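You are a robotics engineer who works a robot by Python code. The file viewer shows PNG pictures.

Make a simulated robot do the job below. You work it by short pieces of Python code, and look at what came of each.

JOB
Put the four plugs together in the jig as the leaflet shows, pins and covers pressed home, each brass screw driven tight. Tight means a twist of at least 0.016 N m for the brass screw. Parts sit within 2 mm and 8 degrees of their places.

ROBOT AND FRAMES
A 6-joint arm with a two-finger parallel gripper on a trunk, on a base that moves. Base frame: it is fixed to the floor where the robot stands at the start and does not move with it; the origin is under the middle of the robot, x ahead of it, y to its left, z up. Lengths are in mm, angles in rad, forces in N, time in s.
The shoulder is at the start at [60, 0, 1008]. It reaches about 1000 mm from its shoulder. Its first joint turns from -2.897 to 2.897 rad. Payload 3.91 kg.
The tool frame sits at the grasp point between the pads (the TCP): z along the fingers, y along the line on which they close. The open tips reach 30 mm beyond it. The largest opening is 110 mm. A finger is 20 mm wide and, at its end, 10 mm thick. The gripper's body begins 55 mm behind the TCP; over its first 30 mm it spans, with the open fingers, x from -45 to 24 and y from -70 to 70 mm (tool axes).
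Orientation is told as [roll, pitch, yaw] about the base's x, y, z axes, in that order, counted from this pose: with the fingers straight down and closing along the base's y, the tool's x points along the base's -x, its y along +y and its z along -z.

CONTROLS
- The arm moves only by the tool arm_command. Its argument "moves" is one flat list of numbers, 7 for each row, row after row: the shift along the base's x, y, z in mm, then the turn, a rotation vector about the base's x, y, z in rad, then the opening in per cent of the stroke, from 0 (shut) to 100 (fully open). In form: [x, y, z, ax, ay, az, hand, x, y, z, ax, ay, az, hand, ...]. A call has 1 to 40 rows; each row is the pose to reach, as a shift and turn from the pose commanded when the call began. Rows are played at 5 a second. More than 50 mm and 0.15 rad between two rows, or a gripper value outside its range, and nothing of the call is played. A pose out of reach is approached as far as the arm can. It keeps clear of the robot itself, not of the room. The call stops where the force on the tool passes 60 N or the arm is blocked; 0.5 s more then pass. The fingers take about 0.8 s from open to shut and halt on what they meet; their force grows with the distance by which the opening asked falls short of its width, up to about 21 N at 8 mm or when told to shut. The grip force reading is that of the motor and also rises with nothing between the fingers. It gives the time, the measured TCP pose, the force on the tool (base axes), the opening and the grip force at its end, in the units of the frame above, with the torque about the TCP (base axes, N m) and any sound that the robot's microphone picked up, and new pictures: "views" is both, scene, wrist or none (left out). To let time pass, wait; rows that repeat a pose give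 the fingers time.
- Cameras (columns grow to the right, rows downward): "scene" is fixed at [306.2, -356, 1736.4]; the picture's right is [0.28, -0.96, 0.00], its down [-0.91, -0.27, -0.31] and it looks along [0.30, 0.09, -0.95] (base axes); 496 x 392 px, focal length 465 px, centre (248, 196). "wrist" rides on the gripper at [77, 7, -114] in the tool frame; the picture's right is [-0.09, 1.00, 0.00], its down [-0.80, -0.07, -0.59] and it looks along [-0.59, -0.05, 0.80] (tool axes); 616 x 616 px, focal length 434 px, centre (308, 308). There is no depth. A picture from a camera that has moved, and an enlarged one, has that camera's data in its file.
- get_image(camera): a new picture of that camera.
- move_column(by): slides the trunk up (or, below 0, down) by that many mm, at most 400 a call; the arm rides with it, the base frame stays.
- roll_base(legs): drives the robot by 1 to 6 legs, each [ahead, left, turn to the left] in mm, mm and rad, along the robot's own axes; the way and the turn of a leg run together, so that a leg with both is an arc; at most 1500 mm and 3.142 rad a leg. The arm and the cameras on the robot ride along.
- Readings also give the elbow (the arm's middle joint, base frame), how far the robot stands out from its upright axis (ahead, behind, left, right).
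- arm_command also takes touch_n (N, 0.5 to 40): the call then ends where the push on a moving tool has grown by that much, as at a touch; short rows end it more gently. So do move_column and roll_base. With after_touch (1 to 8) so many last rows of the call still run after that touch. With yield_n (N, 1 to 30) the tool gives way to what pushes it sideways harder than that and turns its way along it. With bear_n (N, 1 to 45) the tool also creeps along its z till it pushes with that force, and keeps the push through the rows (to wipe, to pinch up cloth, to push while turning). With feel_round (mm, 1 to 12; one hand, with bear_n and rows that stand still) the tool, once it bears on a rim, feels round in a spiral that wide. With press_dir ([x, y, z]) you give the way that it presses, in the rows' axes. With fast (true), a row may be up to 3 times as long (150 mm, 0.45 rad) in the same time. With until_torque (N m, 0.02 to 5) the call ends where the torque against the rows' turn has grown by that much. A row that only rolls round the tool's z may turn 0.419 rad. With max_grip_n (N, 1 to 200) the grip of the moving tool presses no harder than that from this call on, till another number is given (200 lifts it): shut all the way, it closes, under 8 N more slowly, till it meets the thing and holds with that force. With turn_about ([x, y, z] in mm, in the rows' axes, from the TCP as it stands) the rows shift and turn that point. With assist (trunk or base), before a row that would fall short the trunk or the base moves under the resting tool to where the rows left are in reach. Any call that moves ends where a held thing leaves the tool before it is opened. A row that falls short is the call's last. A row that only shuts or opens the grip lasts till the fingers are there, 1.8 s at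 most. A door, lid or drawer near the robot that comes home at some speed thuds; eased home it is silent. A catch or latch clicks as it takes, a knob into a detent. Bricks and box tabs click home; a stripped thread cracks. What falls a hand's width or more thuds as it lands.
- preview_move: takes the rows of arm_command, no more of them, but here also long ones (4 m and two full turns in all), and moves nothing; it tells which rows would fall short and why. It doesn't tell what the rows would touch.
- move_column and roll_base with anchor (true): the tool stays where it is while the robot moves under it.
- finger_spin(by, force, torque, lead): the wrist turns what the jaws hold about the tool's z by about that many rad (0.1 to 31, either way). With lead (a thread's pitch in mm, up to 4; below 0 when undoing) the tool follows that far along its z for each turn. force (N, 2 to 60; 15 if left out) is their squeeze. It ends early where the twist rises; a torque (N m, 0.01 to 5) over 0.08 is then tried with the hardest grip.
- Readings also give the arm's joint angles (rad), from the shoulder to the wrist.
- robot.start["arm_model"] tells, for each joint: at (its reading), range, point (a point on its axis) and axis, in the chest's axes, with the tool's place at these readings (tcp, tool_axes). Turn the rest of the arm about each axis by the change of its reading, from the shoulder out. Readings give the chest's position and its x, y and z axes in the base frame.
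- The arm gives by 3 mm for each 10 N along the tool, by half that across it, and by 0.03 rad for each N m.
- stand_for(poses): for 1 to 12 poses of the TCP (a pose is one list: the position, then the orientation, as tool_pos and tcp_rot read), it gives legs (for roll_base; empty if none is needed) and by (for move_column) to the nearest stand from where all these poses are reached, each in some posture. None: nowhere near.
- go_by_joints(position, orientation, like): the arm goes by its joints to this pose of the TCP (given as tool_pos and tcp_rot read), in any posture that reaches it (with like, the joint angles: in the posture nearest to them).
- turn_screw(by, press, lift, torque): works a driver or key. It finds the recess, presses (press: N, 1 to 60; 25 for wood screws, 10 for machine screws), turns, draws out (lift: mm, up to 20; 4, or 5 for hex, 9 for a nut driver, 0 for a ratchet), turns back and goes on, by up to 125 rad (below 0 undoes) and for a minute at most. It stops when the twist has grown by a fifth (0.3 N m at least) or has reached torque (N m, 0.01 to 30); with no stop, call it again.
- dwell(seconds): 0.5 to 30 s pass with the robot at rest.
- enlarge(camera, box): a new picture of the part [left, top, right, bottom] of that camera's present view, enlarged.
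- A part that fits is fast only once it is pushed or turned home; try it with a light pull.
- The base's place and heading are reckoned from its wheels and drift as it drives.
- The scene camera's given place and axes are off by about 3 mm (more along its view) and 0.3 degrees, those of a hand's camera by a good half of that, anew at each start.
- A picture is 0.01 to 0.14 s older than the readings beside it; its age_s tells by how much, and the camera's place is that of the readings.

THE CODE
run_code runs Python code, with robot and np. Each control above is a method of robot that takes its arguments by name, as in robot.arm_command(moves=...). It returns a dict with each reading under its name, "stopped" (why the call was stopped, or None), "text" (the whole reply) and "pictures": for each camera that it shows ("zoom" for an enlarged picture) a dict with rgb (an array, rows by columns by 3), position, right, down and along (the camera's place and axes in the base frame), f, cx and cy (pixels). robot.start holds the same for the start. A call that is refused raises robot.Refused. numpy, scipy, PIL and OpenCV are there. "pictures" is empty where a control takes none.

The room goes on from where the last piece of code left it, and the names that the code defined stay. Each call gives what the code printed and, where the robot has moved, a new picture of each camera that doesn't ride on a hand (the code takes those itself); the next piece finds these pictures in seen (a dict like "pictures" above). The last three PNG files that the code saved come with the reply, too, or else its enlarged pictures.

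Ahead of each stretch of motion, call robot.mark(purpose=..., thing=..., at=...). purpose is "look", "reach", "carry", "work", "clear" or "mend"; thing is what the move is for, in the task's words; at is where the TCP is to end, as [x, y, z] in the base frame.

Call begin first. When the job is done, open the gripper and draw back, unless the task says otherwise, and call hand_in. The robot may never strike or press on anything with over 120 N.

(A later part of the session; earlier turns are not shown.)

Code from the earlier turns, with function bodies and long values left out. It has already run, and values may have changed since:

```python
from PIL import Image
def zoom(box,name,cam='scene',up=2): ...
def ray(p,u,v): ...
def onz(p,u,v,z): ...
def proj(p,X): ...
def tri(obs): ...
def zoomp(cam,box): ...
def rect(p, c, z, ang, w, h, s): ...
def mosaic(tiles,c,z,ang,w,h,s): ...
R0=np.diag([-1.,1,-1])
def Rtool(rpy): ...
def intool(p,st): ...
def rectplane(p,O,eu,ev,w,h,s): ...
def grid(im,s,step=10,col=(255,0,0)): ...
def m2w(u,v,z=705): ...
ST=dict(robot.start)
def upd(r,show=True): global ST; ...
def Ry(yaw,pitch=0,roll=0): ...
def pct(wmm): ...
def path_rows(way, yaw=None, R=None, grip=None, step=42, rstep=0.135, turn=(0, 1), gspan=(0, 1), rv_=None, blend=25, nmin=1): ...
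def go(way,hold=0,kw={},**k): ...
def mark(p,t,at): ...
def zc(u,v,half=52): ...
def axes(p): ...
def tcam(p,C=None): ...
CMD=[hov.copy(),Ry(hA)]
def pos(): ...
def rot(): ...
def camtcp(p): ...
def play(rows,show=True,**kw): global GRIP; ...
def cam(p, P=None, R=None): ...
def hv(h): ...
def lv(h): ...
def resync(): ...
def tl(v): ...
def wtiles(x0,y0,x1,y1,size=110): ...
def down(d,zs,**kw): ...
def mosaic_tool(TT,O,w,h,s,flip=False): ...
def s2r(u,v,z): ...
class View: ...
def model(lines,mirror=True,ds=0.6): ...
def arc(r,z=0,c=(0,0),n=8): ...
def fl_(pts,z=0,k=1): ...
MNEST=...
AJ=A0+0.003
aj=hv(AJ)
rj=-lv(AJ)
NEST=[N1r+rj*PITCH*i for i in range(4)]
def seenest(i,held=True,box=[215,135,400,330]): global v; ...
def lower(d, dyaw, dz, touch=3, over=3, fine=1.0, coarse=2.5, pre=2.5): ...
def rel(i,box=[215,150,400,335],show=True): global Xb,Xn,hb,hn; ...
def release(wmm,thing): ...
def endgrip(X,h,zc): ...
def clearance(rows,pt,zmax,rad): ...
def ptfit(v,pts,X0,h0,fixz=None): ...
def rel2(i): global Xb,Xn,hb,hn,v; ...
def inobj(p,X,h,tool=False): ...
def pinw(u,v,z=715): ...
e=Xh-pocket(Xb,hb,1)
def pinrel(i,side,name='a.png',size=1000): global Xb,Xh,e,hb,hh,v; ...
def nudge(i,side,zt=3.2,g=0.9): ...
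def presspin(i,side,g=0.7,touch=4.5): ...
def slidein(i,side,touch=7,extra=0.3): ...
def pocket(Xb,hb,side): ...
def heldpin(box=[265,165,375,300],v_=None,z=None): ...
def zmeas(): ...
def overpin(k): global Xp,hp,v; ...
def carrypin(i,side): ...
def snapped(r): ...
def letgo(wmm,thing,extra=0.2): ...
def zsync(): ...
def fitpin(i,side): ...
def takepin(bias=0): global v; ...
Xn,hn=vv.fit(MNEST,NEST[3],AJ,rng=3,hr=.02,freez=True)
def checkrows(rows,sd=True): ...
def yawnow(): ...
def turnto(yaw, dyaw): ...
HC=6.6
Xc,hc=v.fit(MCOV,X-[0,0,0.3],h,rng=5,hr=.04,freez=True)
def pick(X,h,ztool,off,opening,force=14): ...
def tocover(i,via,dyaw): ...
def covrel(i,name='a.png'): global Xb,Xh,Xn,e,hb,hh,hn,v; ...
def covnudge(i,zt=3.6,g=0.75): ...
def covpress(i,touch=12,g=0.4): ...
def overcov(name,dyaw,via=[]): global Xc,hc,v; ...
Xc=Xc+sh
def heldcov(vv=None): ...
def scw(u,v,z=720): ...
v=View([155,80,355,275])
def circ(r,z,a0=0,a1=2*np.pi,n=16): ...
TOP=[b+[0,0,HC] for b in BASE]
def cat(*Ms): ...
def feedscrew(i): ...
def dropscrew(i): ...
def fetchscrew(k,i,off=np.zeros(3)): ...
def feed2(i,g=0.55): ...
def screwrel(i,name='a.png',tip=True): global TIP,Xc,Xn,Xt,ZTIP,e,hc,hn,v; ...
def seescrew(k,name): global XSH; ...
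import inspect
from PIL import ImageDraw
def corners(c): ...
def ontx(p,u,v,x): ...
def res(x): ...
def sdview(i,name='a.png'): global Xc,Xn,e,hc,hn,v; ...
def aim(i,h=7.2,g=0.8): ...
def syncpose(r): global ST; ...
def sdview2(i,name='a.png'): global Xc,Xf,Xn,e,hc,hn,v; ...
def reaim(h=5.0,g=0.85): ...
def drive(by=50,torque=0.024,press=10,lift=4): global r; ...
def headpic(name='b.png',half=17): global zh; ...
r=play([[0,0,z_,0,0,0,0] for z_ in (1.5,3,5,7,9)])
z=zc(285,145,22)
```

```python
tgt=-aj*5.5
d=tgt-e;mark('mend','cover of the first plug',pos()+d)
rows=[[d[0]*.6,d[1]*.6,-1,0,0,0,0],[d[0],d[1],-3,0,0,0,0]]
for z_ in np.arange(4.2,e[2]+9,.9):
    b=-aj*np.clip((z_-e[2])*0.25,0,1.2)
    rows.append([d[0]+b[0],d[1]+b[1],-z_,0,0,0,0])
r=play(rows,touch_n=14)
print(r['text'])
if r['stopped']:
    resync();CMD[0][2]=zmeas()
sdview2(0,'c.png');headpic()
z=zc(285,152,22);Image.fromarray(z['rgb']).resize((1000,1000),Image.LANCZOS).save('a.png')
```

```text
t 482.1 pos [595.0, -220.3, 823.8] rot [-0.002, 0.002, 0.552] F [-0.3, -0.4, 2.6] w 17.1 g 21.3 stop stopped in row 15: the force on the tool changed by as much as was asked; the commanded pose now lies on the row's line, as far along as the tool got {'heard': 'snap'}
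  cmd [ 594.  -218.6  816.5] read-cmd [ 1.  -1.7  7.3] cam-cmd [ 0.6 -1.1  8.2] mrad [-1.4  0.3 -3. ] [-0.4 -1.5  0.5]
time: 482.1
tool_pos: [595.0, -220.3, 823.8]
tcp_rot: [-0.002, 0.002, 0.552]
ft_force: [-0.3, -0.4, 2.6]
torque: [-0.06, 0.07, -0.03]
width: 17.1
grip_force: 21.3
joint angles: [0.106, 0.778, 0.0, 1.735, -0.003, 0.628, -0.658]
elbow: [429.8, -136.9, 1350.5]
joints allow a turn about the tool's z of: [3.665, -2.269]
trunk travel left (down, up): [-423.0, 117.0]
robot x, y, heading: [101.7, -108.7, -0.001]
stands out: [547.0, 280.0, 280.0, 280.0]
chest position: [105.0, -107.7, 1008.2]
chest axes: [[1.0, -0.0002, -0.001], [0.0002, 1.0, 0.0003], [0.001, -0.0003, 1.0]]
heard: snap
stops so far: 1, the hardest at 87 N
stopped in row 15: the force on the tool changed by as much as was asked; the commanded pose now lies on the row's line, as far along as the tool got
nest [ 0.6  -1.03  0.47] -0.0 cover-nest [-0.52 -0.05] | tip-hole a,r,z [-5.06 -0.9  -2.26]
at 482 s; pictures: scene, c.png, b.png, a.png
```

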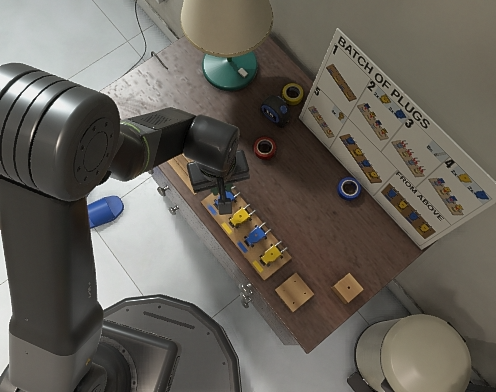

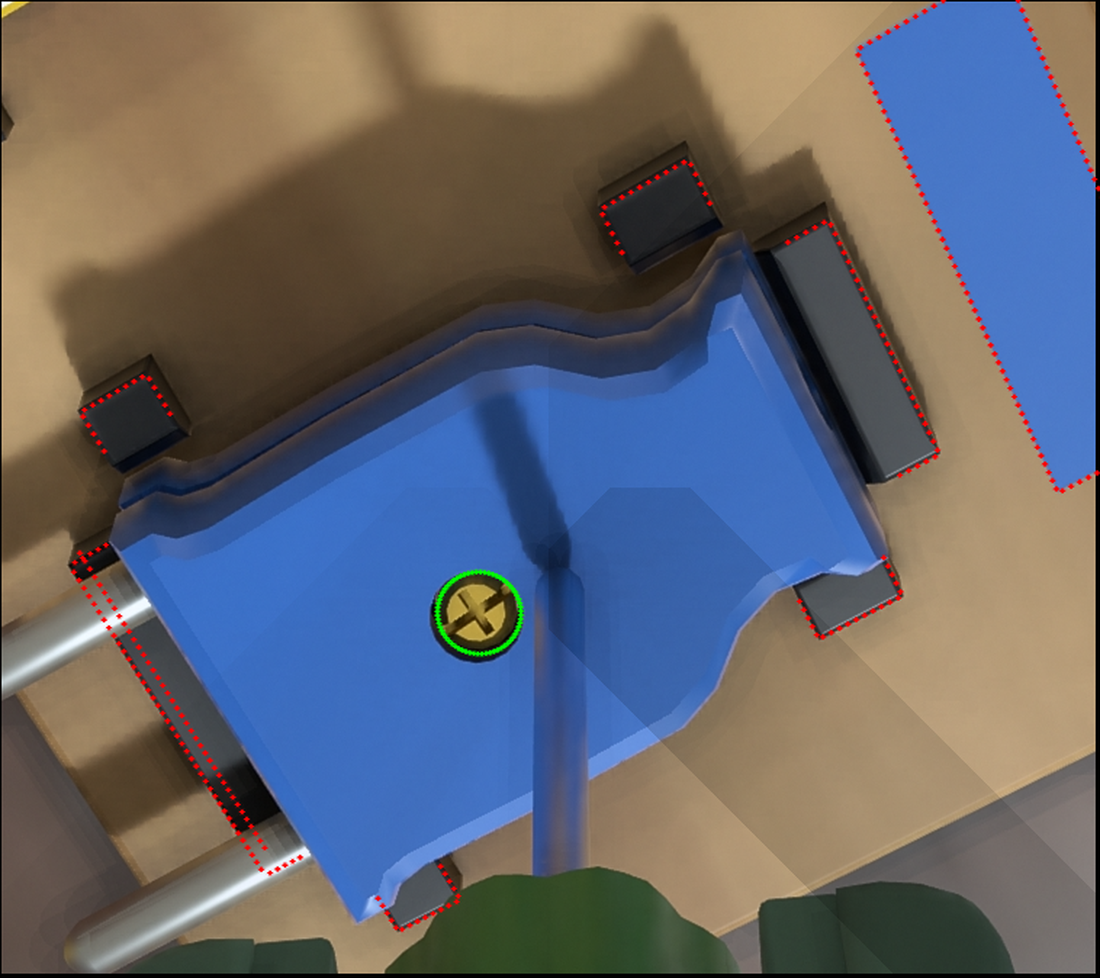

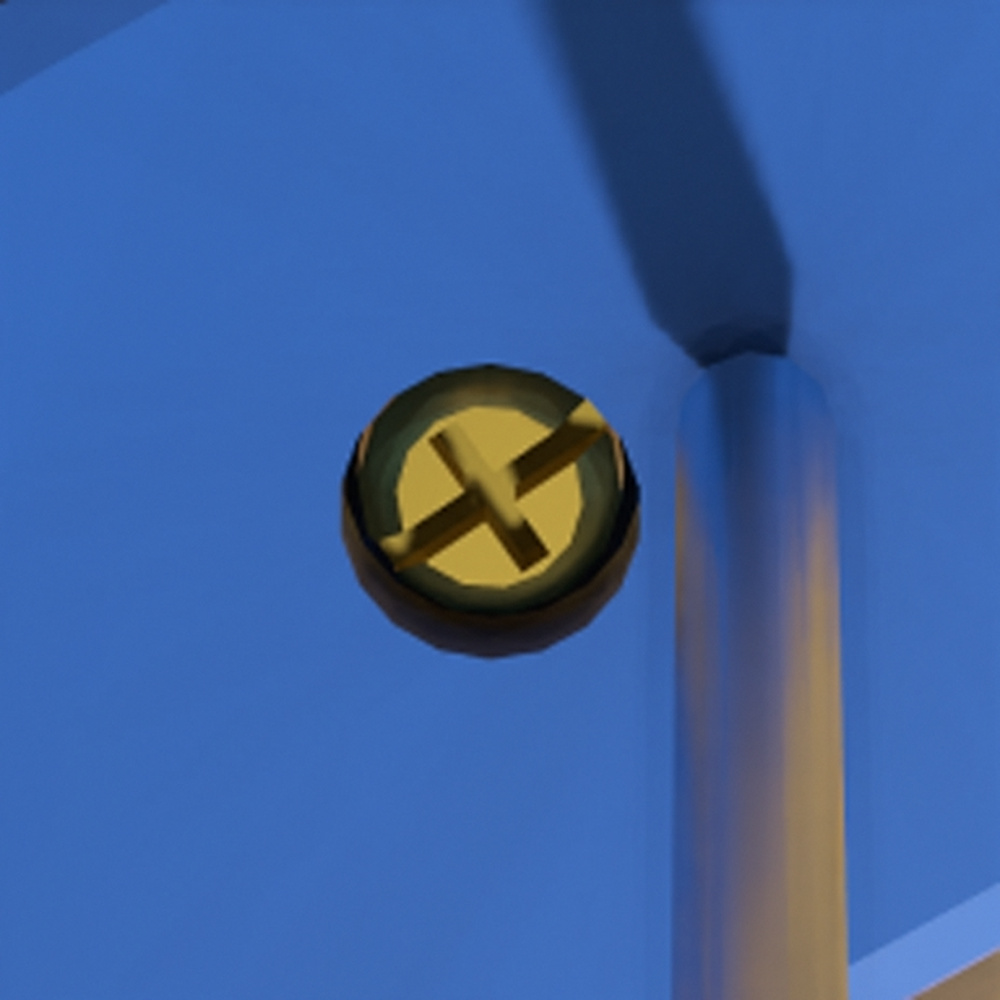

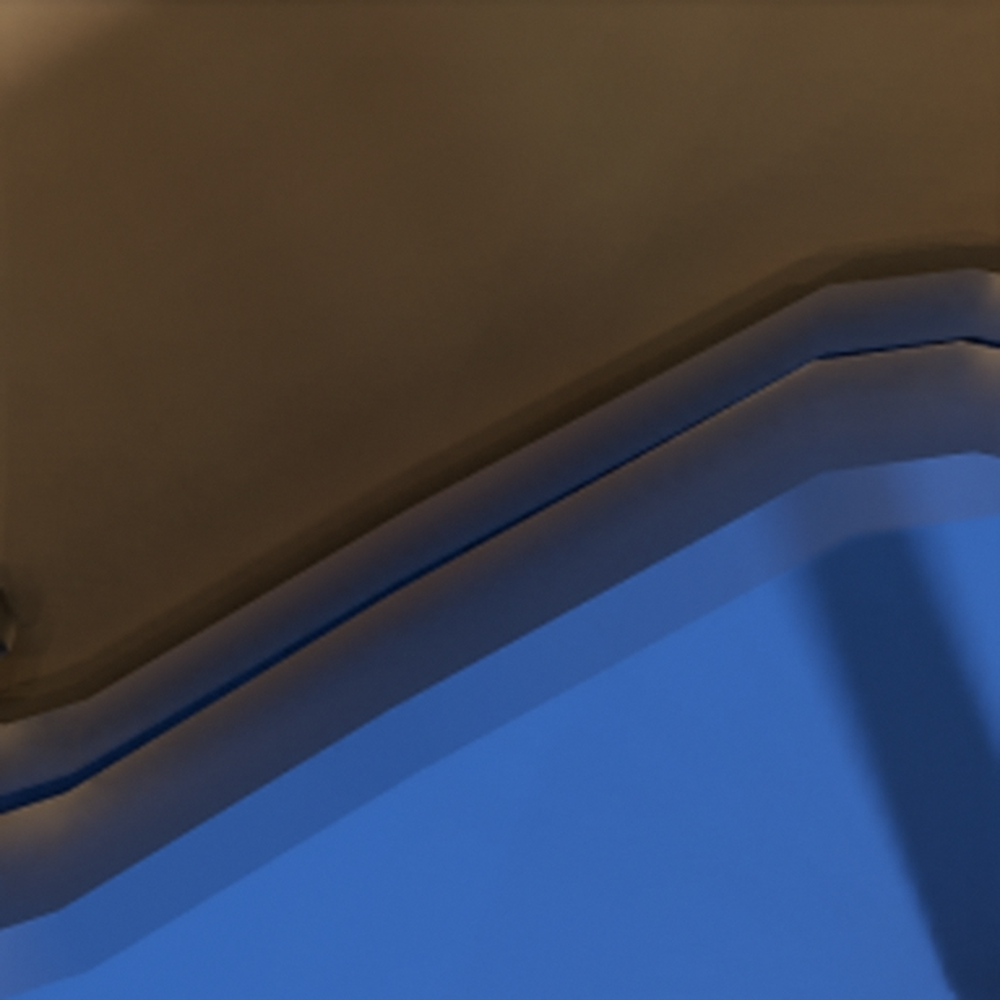

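```python
MH=model([circ(2.72,0,n=32)],mirror=False,ds=0.25)
TT=np.array([0.3,-0.07,98.3])
def sdview2(i,name='a.png'):
    global v,Xn,hn,Xc,hc,e,Xf
    v=View([240,105,375,225])
    Xn,hn=v.fit(MNEST,NEST[i],AJ,rng=3.6,hr=.02,freez=True,zr=1.5)
    Xc,hc=v.fit(MH,Xn+aj*3+[0,0,6.75+HC],hn,rng=1.2,hr=0,freeh=False)
    Xt=pos()+rot().as_matrix()@R0@TT;e=Xt-Xc
    print('nest',np.round(Xn-NEST[i],2),round(hn-AJ,3),'cover-nest',np.round([(Xc-Xn)@aj-3,(Xc-Xn)@rj],2),'| tip-hole a,r,z',np.round([e@aj,e@rj,e[2]],2))
    v.show(name,1100)
def toplug(i,yaw=None):
    y=yawnow() if yaw is None else yaw
    H=TOP[i]+[0,0,1.9+7.5]-Ry(y).as_matrix()@R0@TT
    mark('carry','screwdriver',H)
    p=pos()
    return go([p+[0,0,15],[H[0],H[1],p[2]+15],H],yaw=y,turn=(0.2,0.95),blend=10,step=16)
r=toplug(1)
sdview2(1);headpic()
```

```text
t 483.7 pos [565.0, -269.9, 831.4] rot [-0.001, 0.0, 0.552] F [-0.2, -0.7, 0.0] w 17.1 g 20.9 stop None {}
  cmd [ 567.  -268.1  833. ] read-cmd [-2.  -1.8 -1.6] cam-cmd [-1.2 -1.1  0.2] mrad [-0.9 -0.5 -3. ] [ 0.9 -2.8  0.4]
nest [1.59 0.4  0.59] 0.003 cover-nest [-0.06 -0.36] | tip-hole a,r,z [-1.01  1.59  8.76]
at 484 s; pictures: scene, a.png, b.png
```

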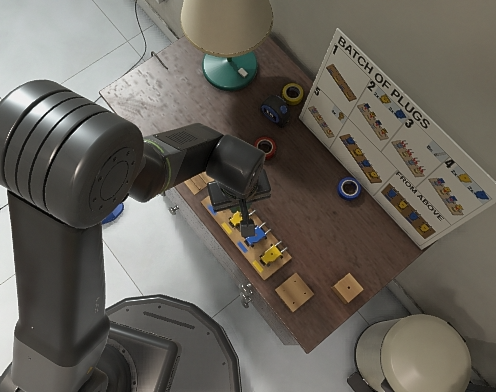

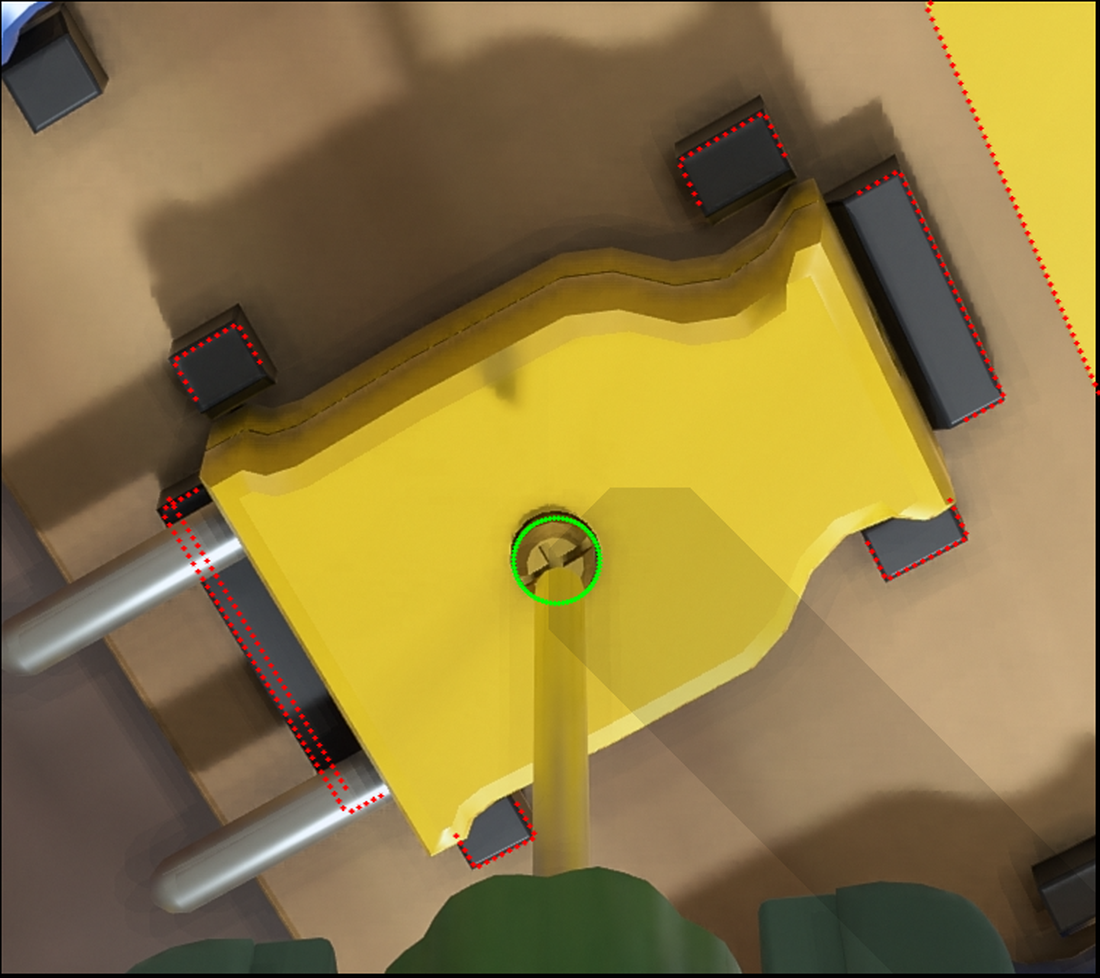

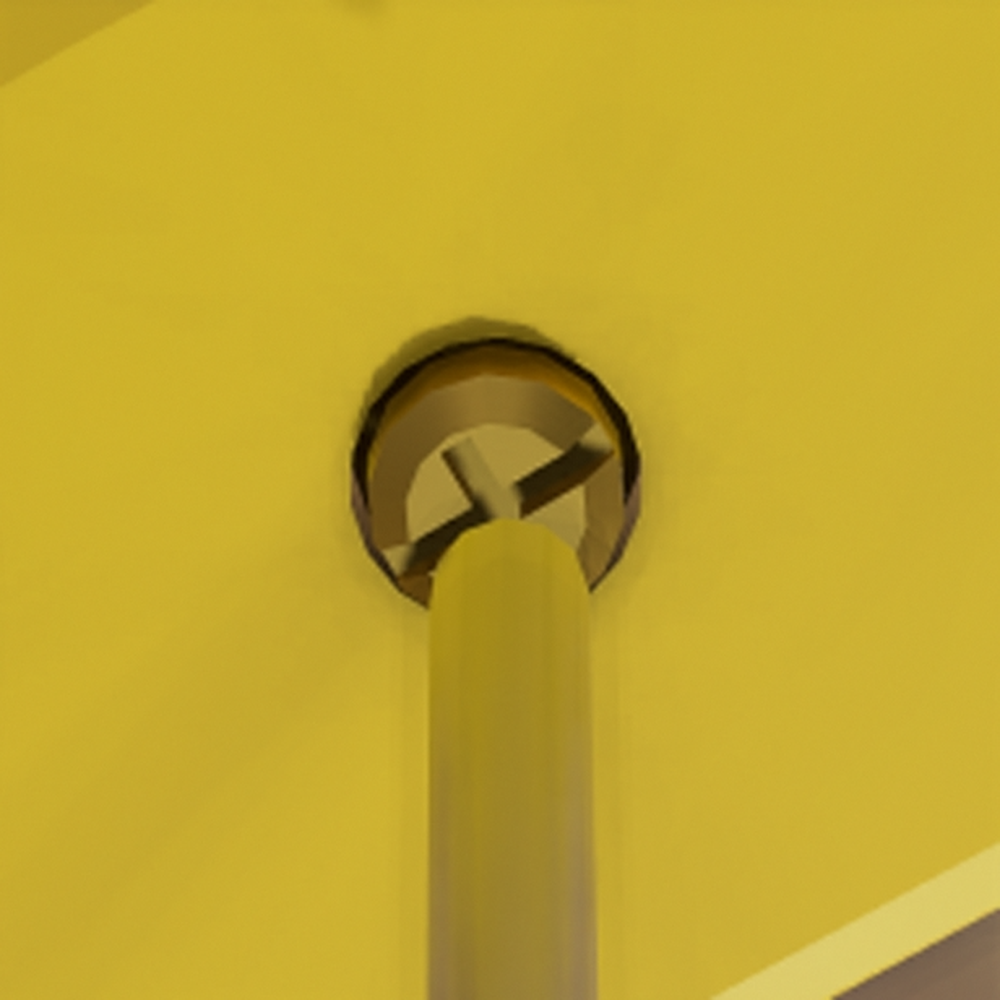

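```python
MH=model([circ(2.76,0,np.pi*0.42,np.pi*1.58,n=24)],mirror=False,ds=0.15)
def sdview2(i,name='a.png'):
    global v,Xn,hn,Xc,hc,e,Xf
    v=View([240,105,375,225])
    Xn,hn=v.fit(MNEST,NEST[i],AJ,rng=3.6,hr=.02,freez=True,zr=1.5)
    Xc,hc=v.fit(MH,Xn+aj*3+[0,0,6.75+HC],yawnow(),rng=0.8,hr=0,freeh=False)
    Xt=pos()+rot().as_matrix()@R0@TT;e=Xt-Xc
    print('nest',np.round(Xn-NEST[i],2),round(hn-AJ,3),'cover-nest',np.round([(Xc-Xn)@aj-3,(Xc-Xn)@rj],2),'| tip-hole a,r,z',np.round([e@aj,e@rj,e[2]],2))
    v.show(name,1100)
def headpic(name='b.png',half=17):
    global zh
    u=proj(cam(ST['pictures']['wrist']),Xc);zh=cam(zc(u[0],u[1],half))
    im=Image.fromarray(zh['rgb']).resize((1000,1000),Image.LANCZOS);d=ImageDraw.Draw(im)
    for t in np.arange(0,6.28,0.3927):
        u=proj(zh,Xc+2.76*np.array([np.cos(t),np.sin(t),0]))/.616;d.ellipse([u[0]-2,u[1]-2,u[0]+2,u[1]+2],fill='red')
    u=proj(zh,Xc)/.616;d.ellipse([u[0]-2,u[1]-2,u[0]+2,u[1]+2],fill='red')
    Xt=pos()+rot().as_matrix()@R0@TT;Xt[2]=Xc[2];u=proj(zh,Xt)/.616;d.ellipse([u[0]-4,u[1]-4,u[0]+4,u[1]+4],outline='cyan')
    im.save(name)
sdview2(1)
reaim(h=6.8);sdview2(1);headpic()
```

```text
nest [1.45 0.2  1.45] 0.001 cover-nest [-0.35  0.13] | tip-hole a,r,z [-0.72  0.87  7.9 ]
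t 484.2 pos [567.0, -266.9, 829.6] rot [-0.001, 0.0, 0.552] F [0.8, 0.4, -0.1] w 17.1 g 20.9 stop None {}
  cmd [ 567.9 -267.9  831.9] read-cmd [-0.9  1.  -2.3] cam-cmd [ 0.1  0.4 -1.2] mrad [-0.9 -0.5 -3. ] [-0.4 -0.8 -1. ]
nest [ 0.75 -0.48  2.16] 0.0 cover-nest [-0.32  0.13] | tip-hole a,r,z [ 0.05 -0.83  6.09]
at 484 s; pictures: scene, a.png, b.png
```

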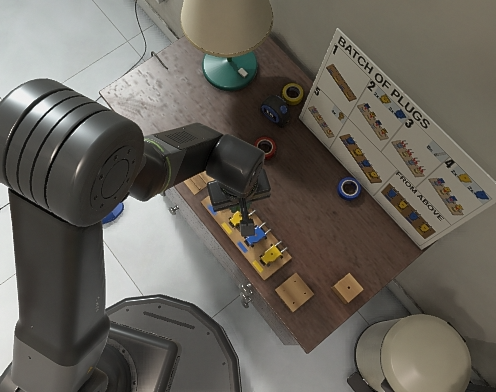

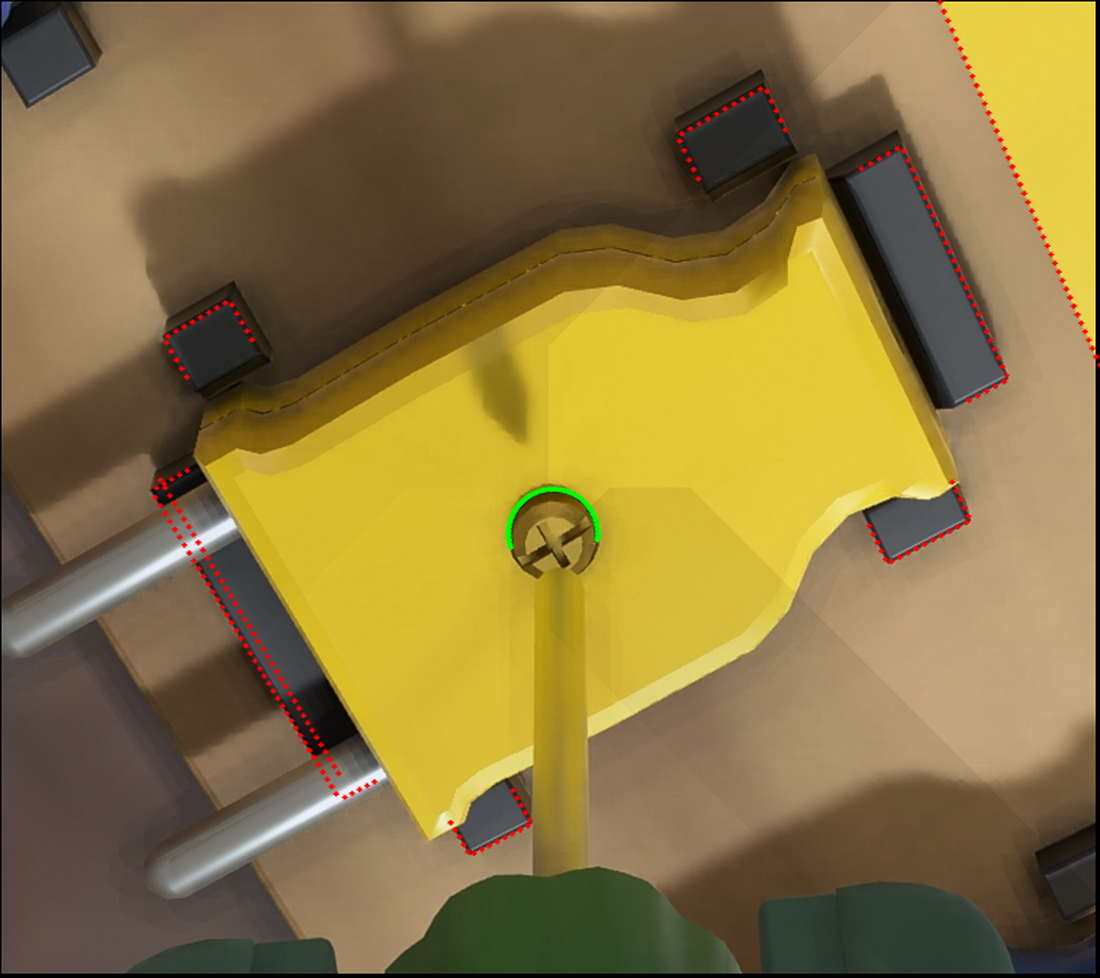

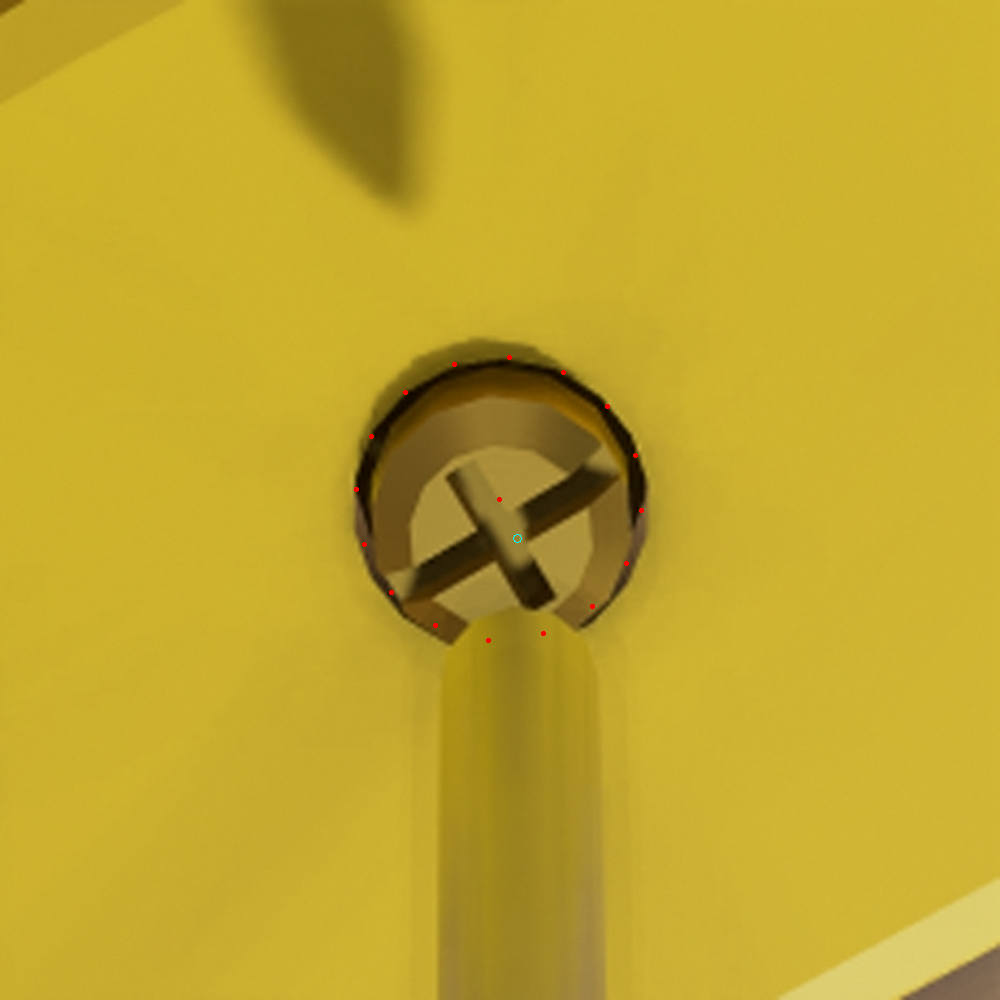

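```python
mark('work','brass screw',pos()-[0,0,7])
drive();sdview2(1);headpic()
```

```text
{'stopped': 'the bit has found no recess', 'time': 546.9, 'tool_pos': [566.9, -269.7, 824.5], 'tcp_rot': [-0.001, -0.011, 0.359], 'ft_force': [-0.5, 0.6, -0.1], 'mean force': [-0.16, -0.06, 3.51], 'torque': [0.02, -0.01, 0.01], 'width': 17.1, 'grip_force': 20.9, 'joint angles': [0.234, 0.759, 0.0, 1.773, 0.007, 0.597, -0.6], 'stops so far': '1, the hardest at 87 N', 'turned': 0.0} took 62.7
: 1, the hardest at 87 N
turned: 0.0
stopped: the bit has found no recess
pose [ 566.7 -270.4  824.9] [ 1.   1.6 -2.1] [-1.4 -2.9  1.1]
nest [ 0.89 -0.84  0.42] -0.004 cover-nest [0.23 0.31] | tip-hole a,r,z [0.22 0.68 0.86]
at 547 s; pictures: scene, a.png, b.png
```

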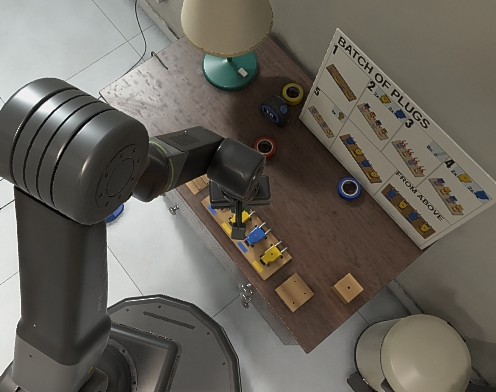

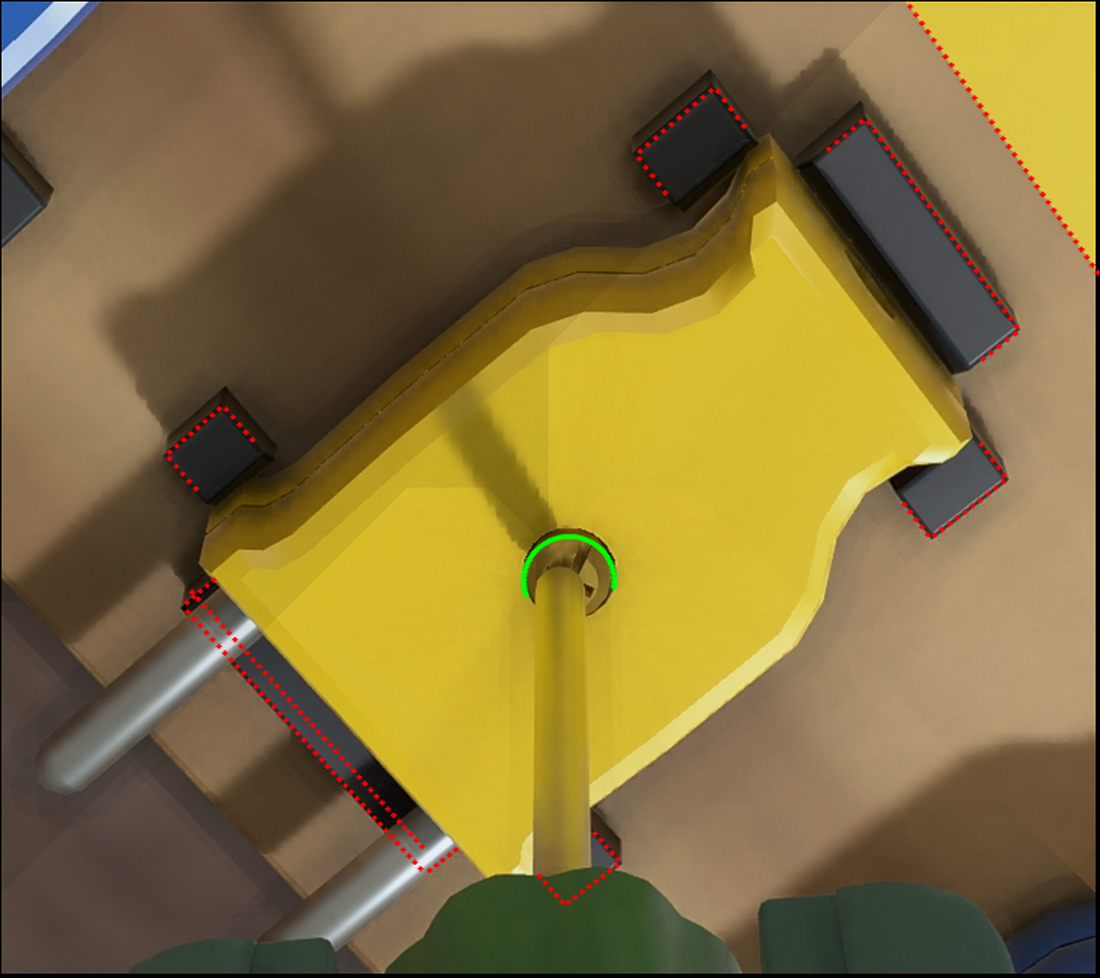

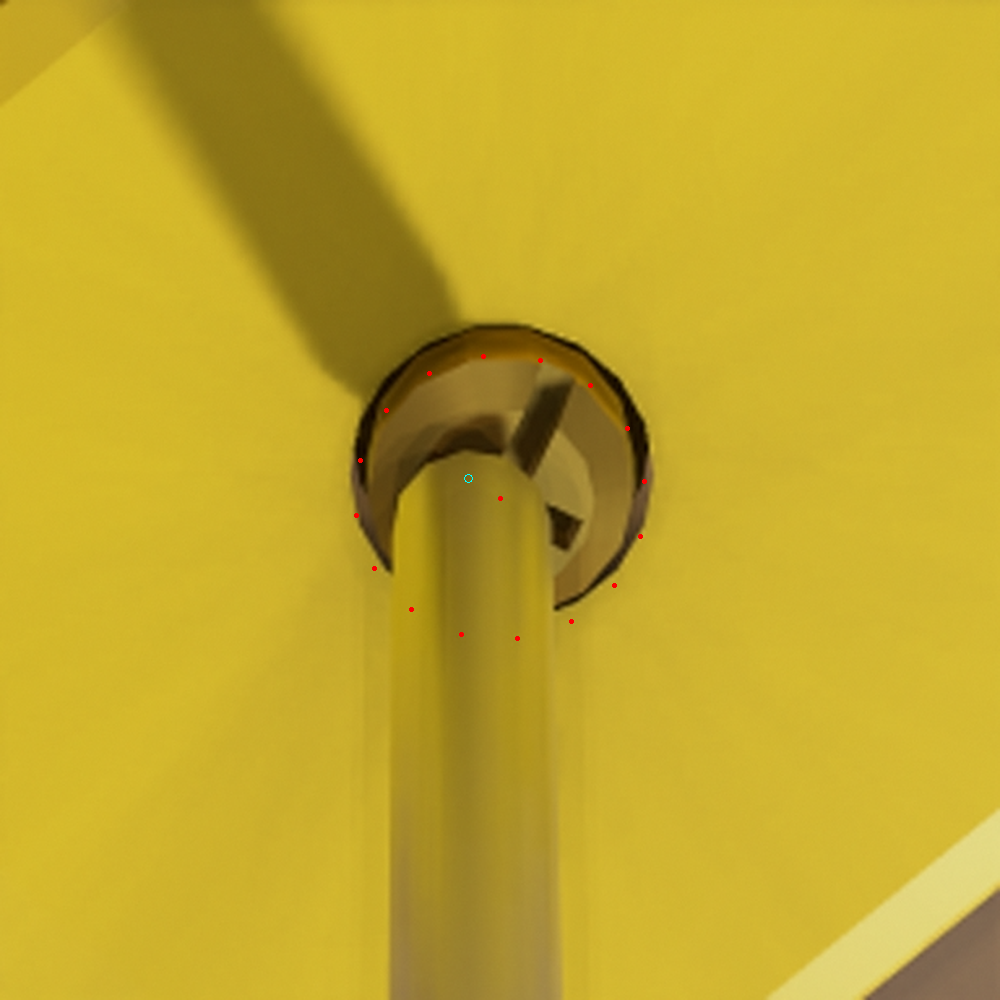

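```python
def tipvec(): return rot().as_matrix()@R0@TT
def j7(): return ST['joint angles'][6]
def stroke(ang,d=np.zeros(3),bear=9,tq=0.024,step=0.145,pre=2,**kw):
    global r
    tv=tipvec();R0_=rot();y0=yawnow()
    n=int(np.ceil(abs(ang)/step));rows=[]
    for k_ in range(pre):
        rows.append([*d,*(Ry(y0)*R0_.inv()).as_rotvec(),0])
    prev=None
    for k_ in range(1,n+1):
        a=-ang*k_/n
        rv=(Ry(y0+a)*R0_.inv()).as_rotvec()
        if abs(a)>3.0:
            th=np.linalg.norm(rv)
            if rv[2]*a<0: rv=rv/th*(th-2*np.pi)
        rows.append([*d,*rv,0])
    t0=ST['time'];j0=j7()
    if tq: kw['until_torque']=tq
    r=robot.arm_command(moves=[float(x) for q in rows for x in q],views='none',bear_n=bear,turn_about=[float(x) for x in tv],**kw)
    print({k_:v_ for k_,v_ in r.items() if k_ not in('text','pictures','elbow','chest axes','chest position','stands out','trunk travel left (down, up)','robot x, y, heading','joint angles')},'took',round(r['time']-t0,1),'j7',j0,r['joint angles'][6])
    syncpose(r)
print(yawnow(),lv(yawnow()))
mark('work','brass screw',pos()-[0,0,1])
stroke(3.0,d=lv(yawnow())*0.6)
sdview2(1);headpic()
```

```text
0.359 [-0.35133816  0.93624863  0.        ]
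{'stopped': 'stopped in row 2: the torque grew by the amount asked; the commanded pose is now the measured one', 'time': 547.8, 'tool_pos': [565.9, -270.2, 824.3], 'tcp_rot': [0.001, -0.01, 0.359], 'ft_force': [0.1, -0.2, 1.4], 'torque': [0.03, 0.01, 0.05], 'width': 17.1, 'grip_force': 20.9, "joints allow a turn about the tool's z of": [3.491, -2.269], 'stops so far': '1, the hardest at 87 N', 'stopped in row 2': 'the torque grew by the amount asked; the commanded pose is now the measured one'} took 0.9 j7 -0.6 -0.604
pose [ 566.4 -269.6  824.1] [-0.5 -0.9 -0.8] [-0.3 -2.8  1.1]
nest [ 0.38 -0.3   0.15] -0.005 cover-nest [0.27 0.34] | tip-hole a,r,z [0.06 0.3  0.29]
at 548 s; pictures: scene, a.png, b.png
```

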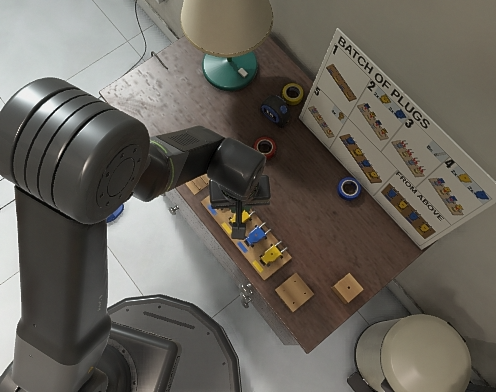

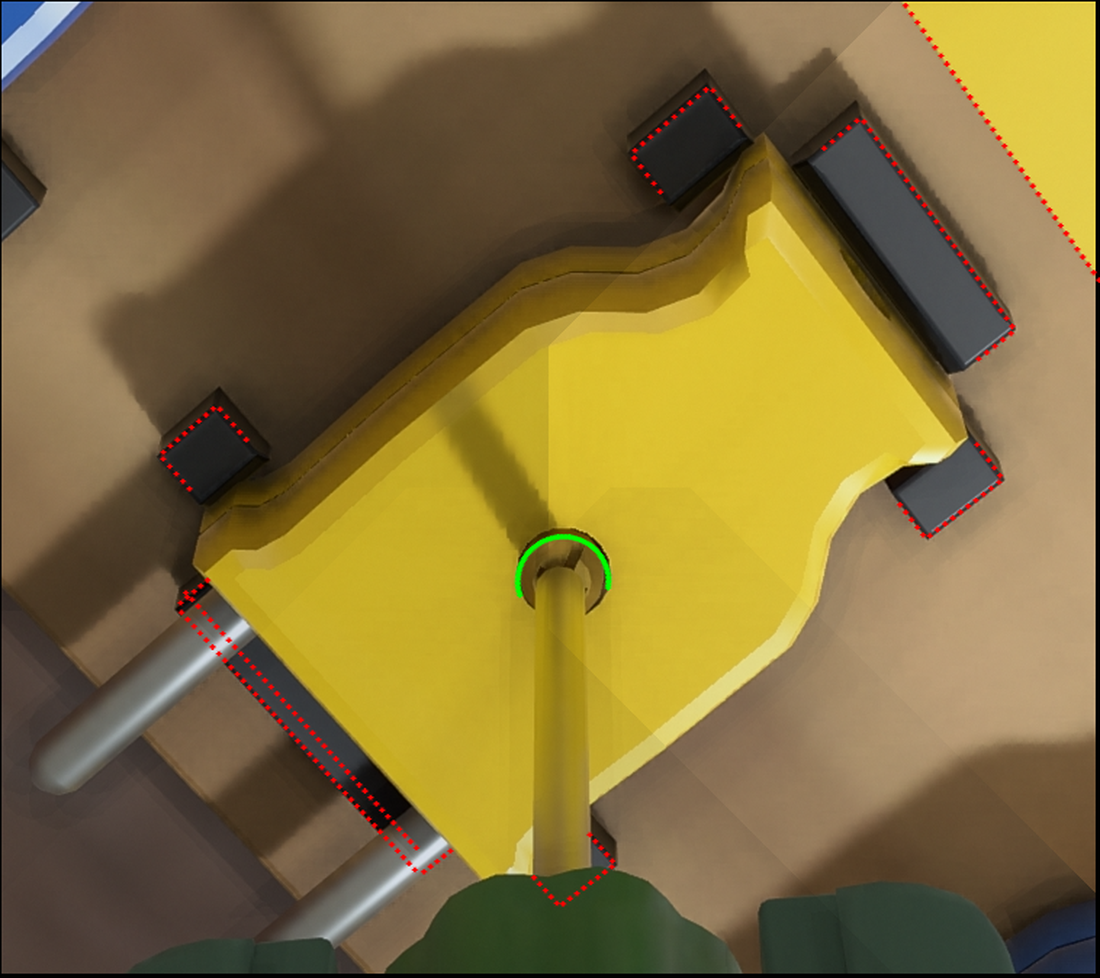

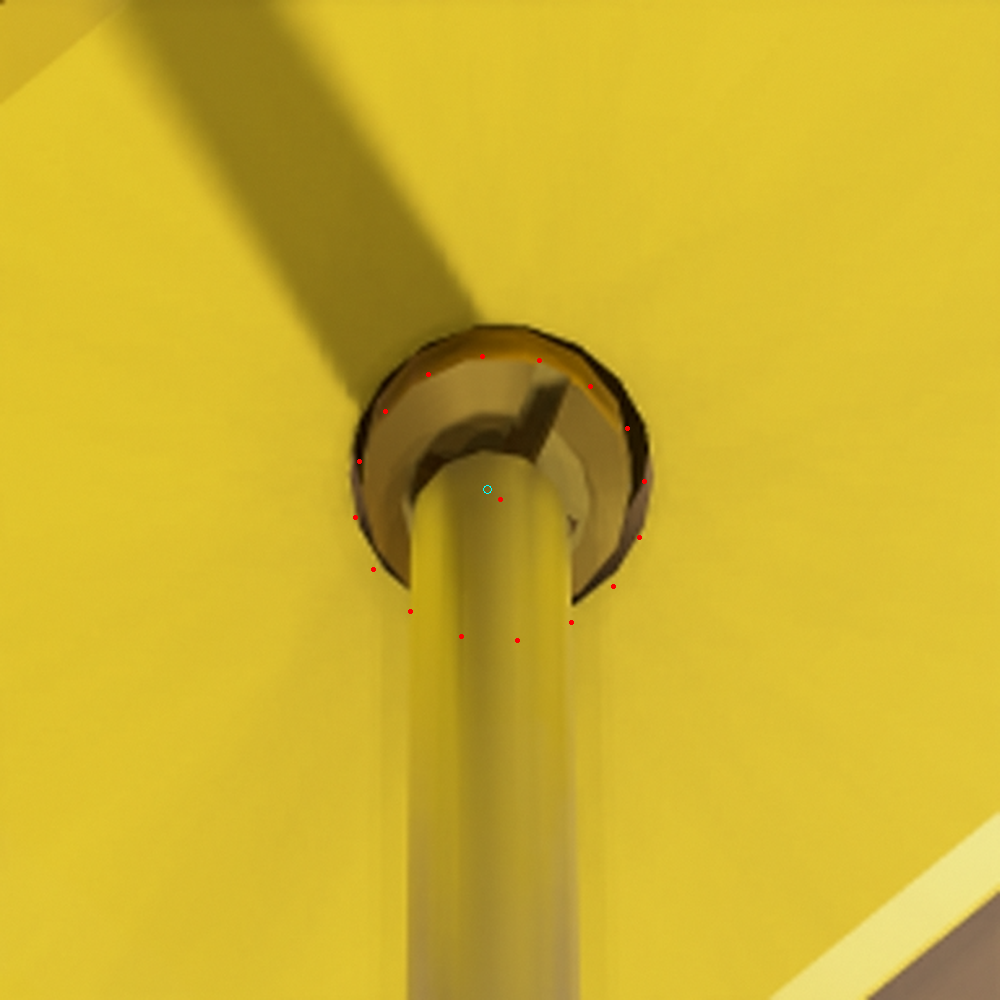

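```python
def stroke(ang,d=np.zeros(3),bear=9,tq=0.024,step=0.145,pre=0,**kw):
    global r
    tv=tipvec();az=rot().as_matrix()@R0@np.array([0,0,1.])
    n=int(np.ceil(abs(ang)/step));rows=[[*d,0,0,0,0]]*pre
    rows=rows+[[*d,*(az*ang*k_/n),0] for k_ in range(1,n+1)]
    t0=ST['time'];j0=j7()
    if tq: kw['until_torque']=tq
    r=robot.arm_command(moves=[float(x) for q in rows for x in q],views='none',bear_n=bear,turn_about=[float(x) for x in tv],**kw)
    print({k_:v_ for k_,v_ in r.items() if k_ not in('text','pictures','elbow','chest axes','chest position','stands out','trunk travel left (down, up)','robot x, y, heading','joint angles')},'took',round(r['time']-t0,1),'j7',j0,r['joint angles'][6])
    syncpose(r)
stroke(3.0)
sdview2(1);headpic()
```

```text
{'stopped': None, 'time': 552.7, 'tool_pos': [565.2, -269.0, 822.3], 'tcp_rot': [-0.003, 0.009, -2.642], 'ft_force': [-0.1, 0.1, 9.4], 'torque': [-0.03, -0.07, -0.02], 'width': 17.1, 'grip_force': 21.1, "joints allow a turn about the tool's z of": [0.524, -5.411], 'stops so far': '1, the hardest at 87 N'} took 4.9 j7 -0.604 2.395
pose [ 565.6 -269.3  822.4] [-0.2  0.9 -1.4] [-0.9  1.4  1.2]
nest [ 0.68  0.47 -0.33] -0.002 cover-nest [0.04 0.52] | tip-hole a,r,z [-0.55  0.52 -0.94]
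at 553 s; pictures: scene, a.png, b.png
```

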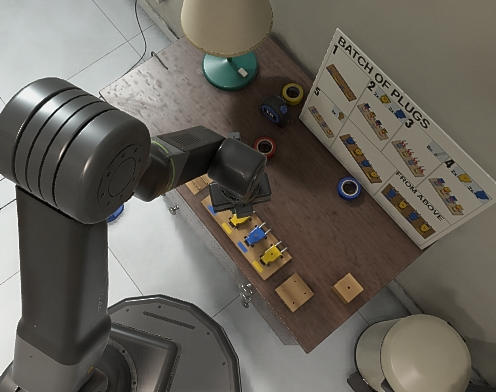

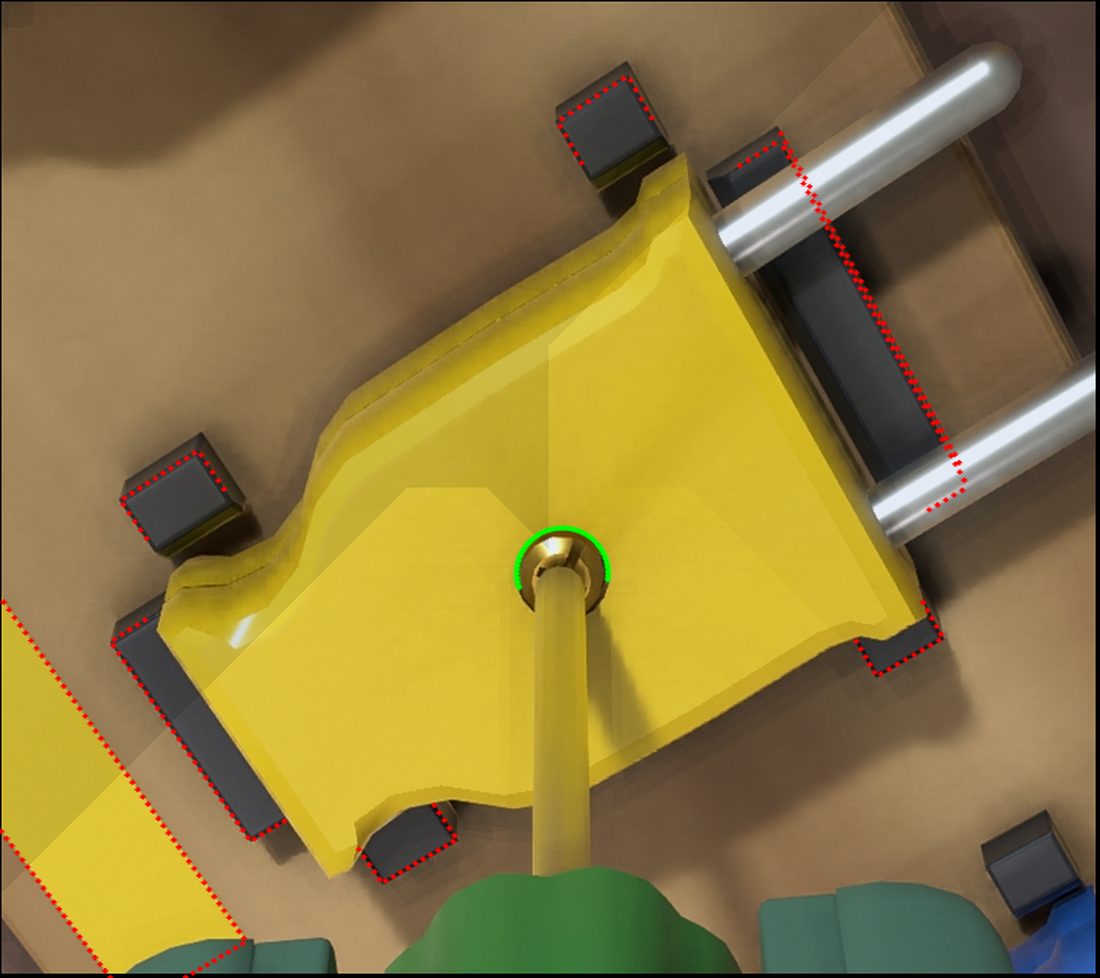

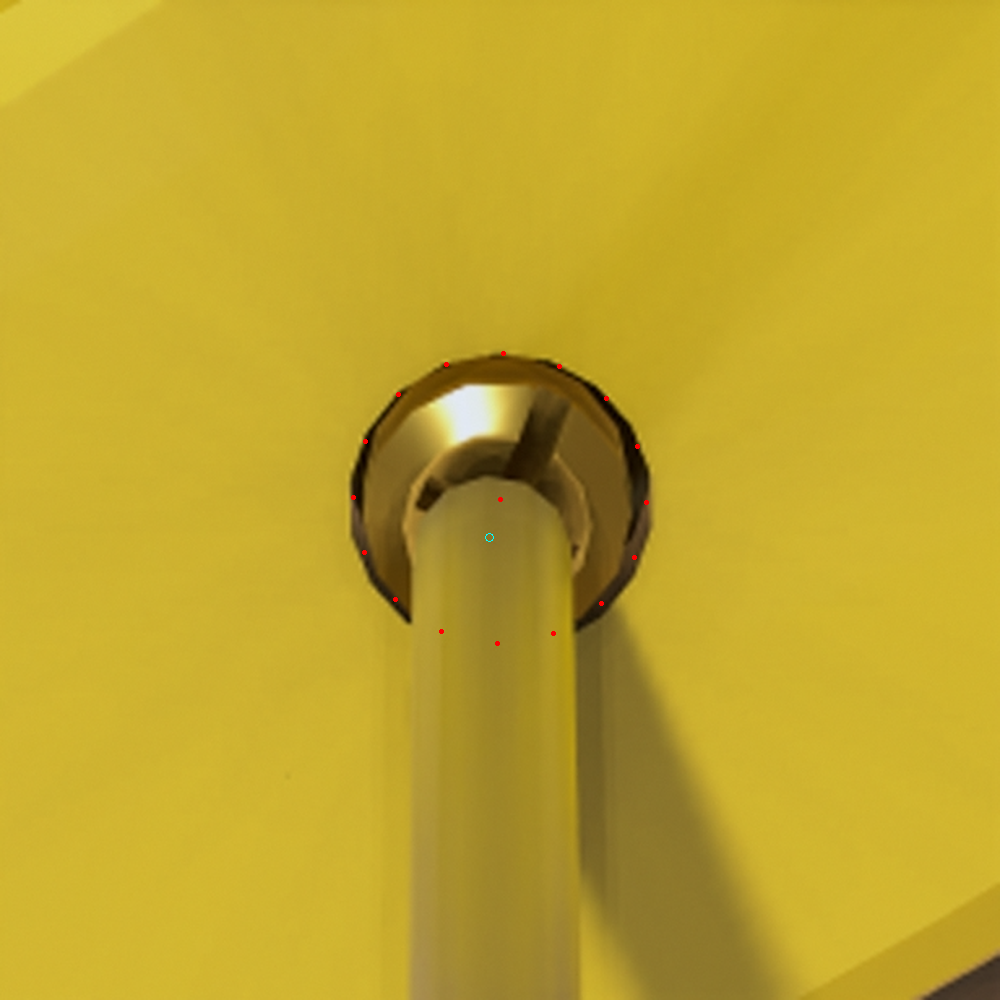

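```python
def MHEAD(h):
    L=[circ(2.76,0,np.pi*0.42,np.pi*1.58,n=24),circ(1.74,h,np.pi*0.45,np.pi*1.55,n=20)]
    if h>0.5: L.append(circ(2.44,h-0.7,np.pi*0.5,np.pi*1.5,n=20))
    return model(L,mirror=False,ds=0.2)
HH={0:-0.6,1:1.25,2:1.85,3:1.85}
def sdview3(i,hr=(-0.7,0.3)):
    global v,Xn,hn,Xc,hc,e,hd
    v=View([240,105,375,225])
    Xn,hn=v.fit(MNEST,NEST[i],AJ,rng=3.6,hr=.02,freez=True,zr=1.5)
    X0=Xn+aj*3+[0,0,6.75+HC];y=yawnow();c,n=np.cos(y),np.sin(y);Rm=np.array([[c,-n,0],[n,c,0],[0,0,1]])
    g=np.arange(-1.2,1.21,0.06);D=np.stack(np.meshgrid(g,g,[0]),-1).reshape(-1,3);best=(-1,)
    for h in np.arange(HH[i]+hr[0],HH[i]+hr[1]+.01,0.05):
        M=MHEAD(h);sc=v.score((M[0]@Rm.T+X0)[None]+D[:,None],(M[1]@Rm.T)[None],1.0,v.p);j=sc.argmax()
        if sc[j]>best[0]: best=(sc[j],h,D[j])
    hd=best[1];Xc=X0+best[2];e=pos()+tipvec()-Xc
    print('nest',np.round(Xn-NEST[i],2),'cover-nest',np.round([(Xc-Xn)@aj-3,(Xc-Xn)@rj],2),'head',round(hd,2),'| tip-hole a,r,z',np.round([e@aj,e@rj,e[2]],2))
def headim(size=600,half=13):
    global zh
    u=proj(cam(ST['pictures']['wrist']),Xc);zh=cam(zc(u[0],u[1],half));s_=size/616
    im=Image.fromarray(zh['rgb']).resize((size,size),Image.LANCZOS);d=ImageDraw.Draw(im)
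    for t in np.arange(0,6.28,0.3927):
        for rr,zz,c in ((2.76,0,'red'),(1.74,hd,'magenta')):
            u=proj(zh,Xc+np.array([rr*np.cos(t),rr*np.sin(t),zz]))*s_;d.ellipse([u[0]-1.5,u[1]-1.5,u[0]+1.5,u[1]+1.5],fill=c)
    return np.array(im)
def back(ang=4.712,lift=3.0):
    global r
    az=rot().as_matrix()@R0@np.array([0,0,1.]);up=max(ST['ft_force'][2],0)*0.3+lift
    rows=[[0,0,up*.6,0,0,0,0],[0,0,up,0,0,0,0],[0,0,up,0,0,0,0]]
    n=int(np.ceil(abs(ang)/0.41))+1;w=np.ones(n);w[0]=w[-1]=.5;f=np.cumsum(w)/w.sum()
    rows+=[[0,0,up,*(-az*ang*x),0] for x in f]
    t0=ST['time'];r=robot.arm_command(moves=[float(x) for q in rows for x in q],views='none')
    print('back: took',round(r['time']-t0,1),'j7',r['joint angles'][6],'F',r['ft_force'],r['stopped'],r.get('heard'));syncpose(r)
sdview3(1);i1=headim()
back();sdview3(1);i2=headim()
Image.fromarray(np.hstack([i1,i2])).save('a.png')
```

```text
nest [ 0.67  0.46 -0.33] cover-nest [0.04 0.48] head 1.45 | tip-hole a,r,z [-0.54  0.54 -0.93]
back: took 3.5 j7 -2.321 F [-0.7, 0.3, -0.3] None None
pose [ 565.5 -269.8  826. ] [ 0.9 -1.  -2.6] [ 2.3 -0.5  0.1]
nest [ 0.34 -0.5   0.36] cover-nest [-0.37  0.62] head 1.25 | tip-hole a,r,z [-0.42  0.29  2.01]
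at 556 s; pictures: scene, a.png
```

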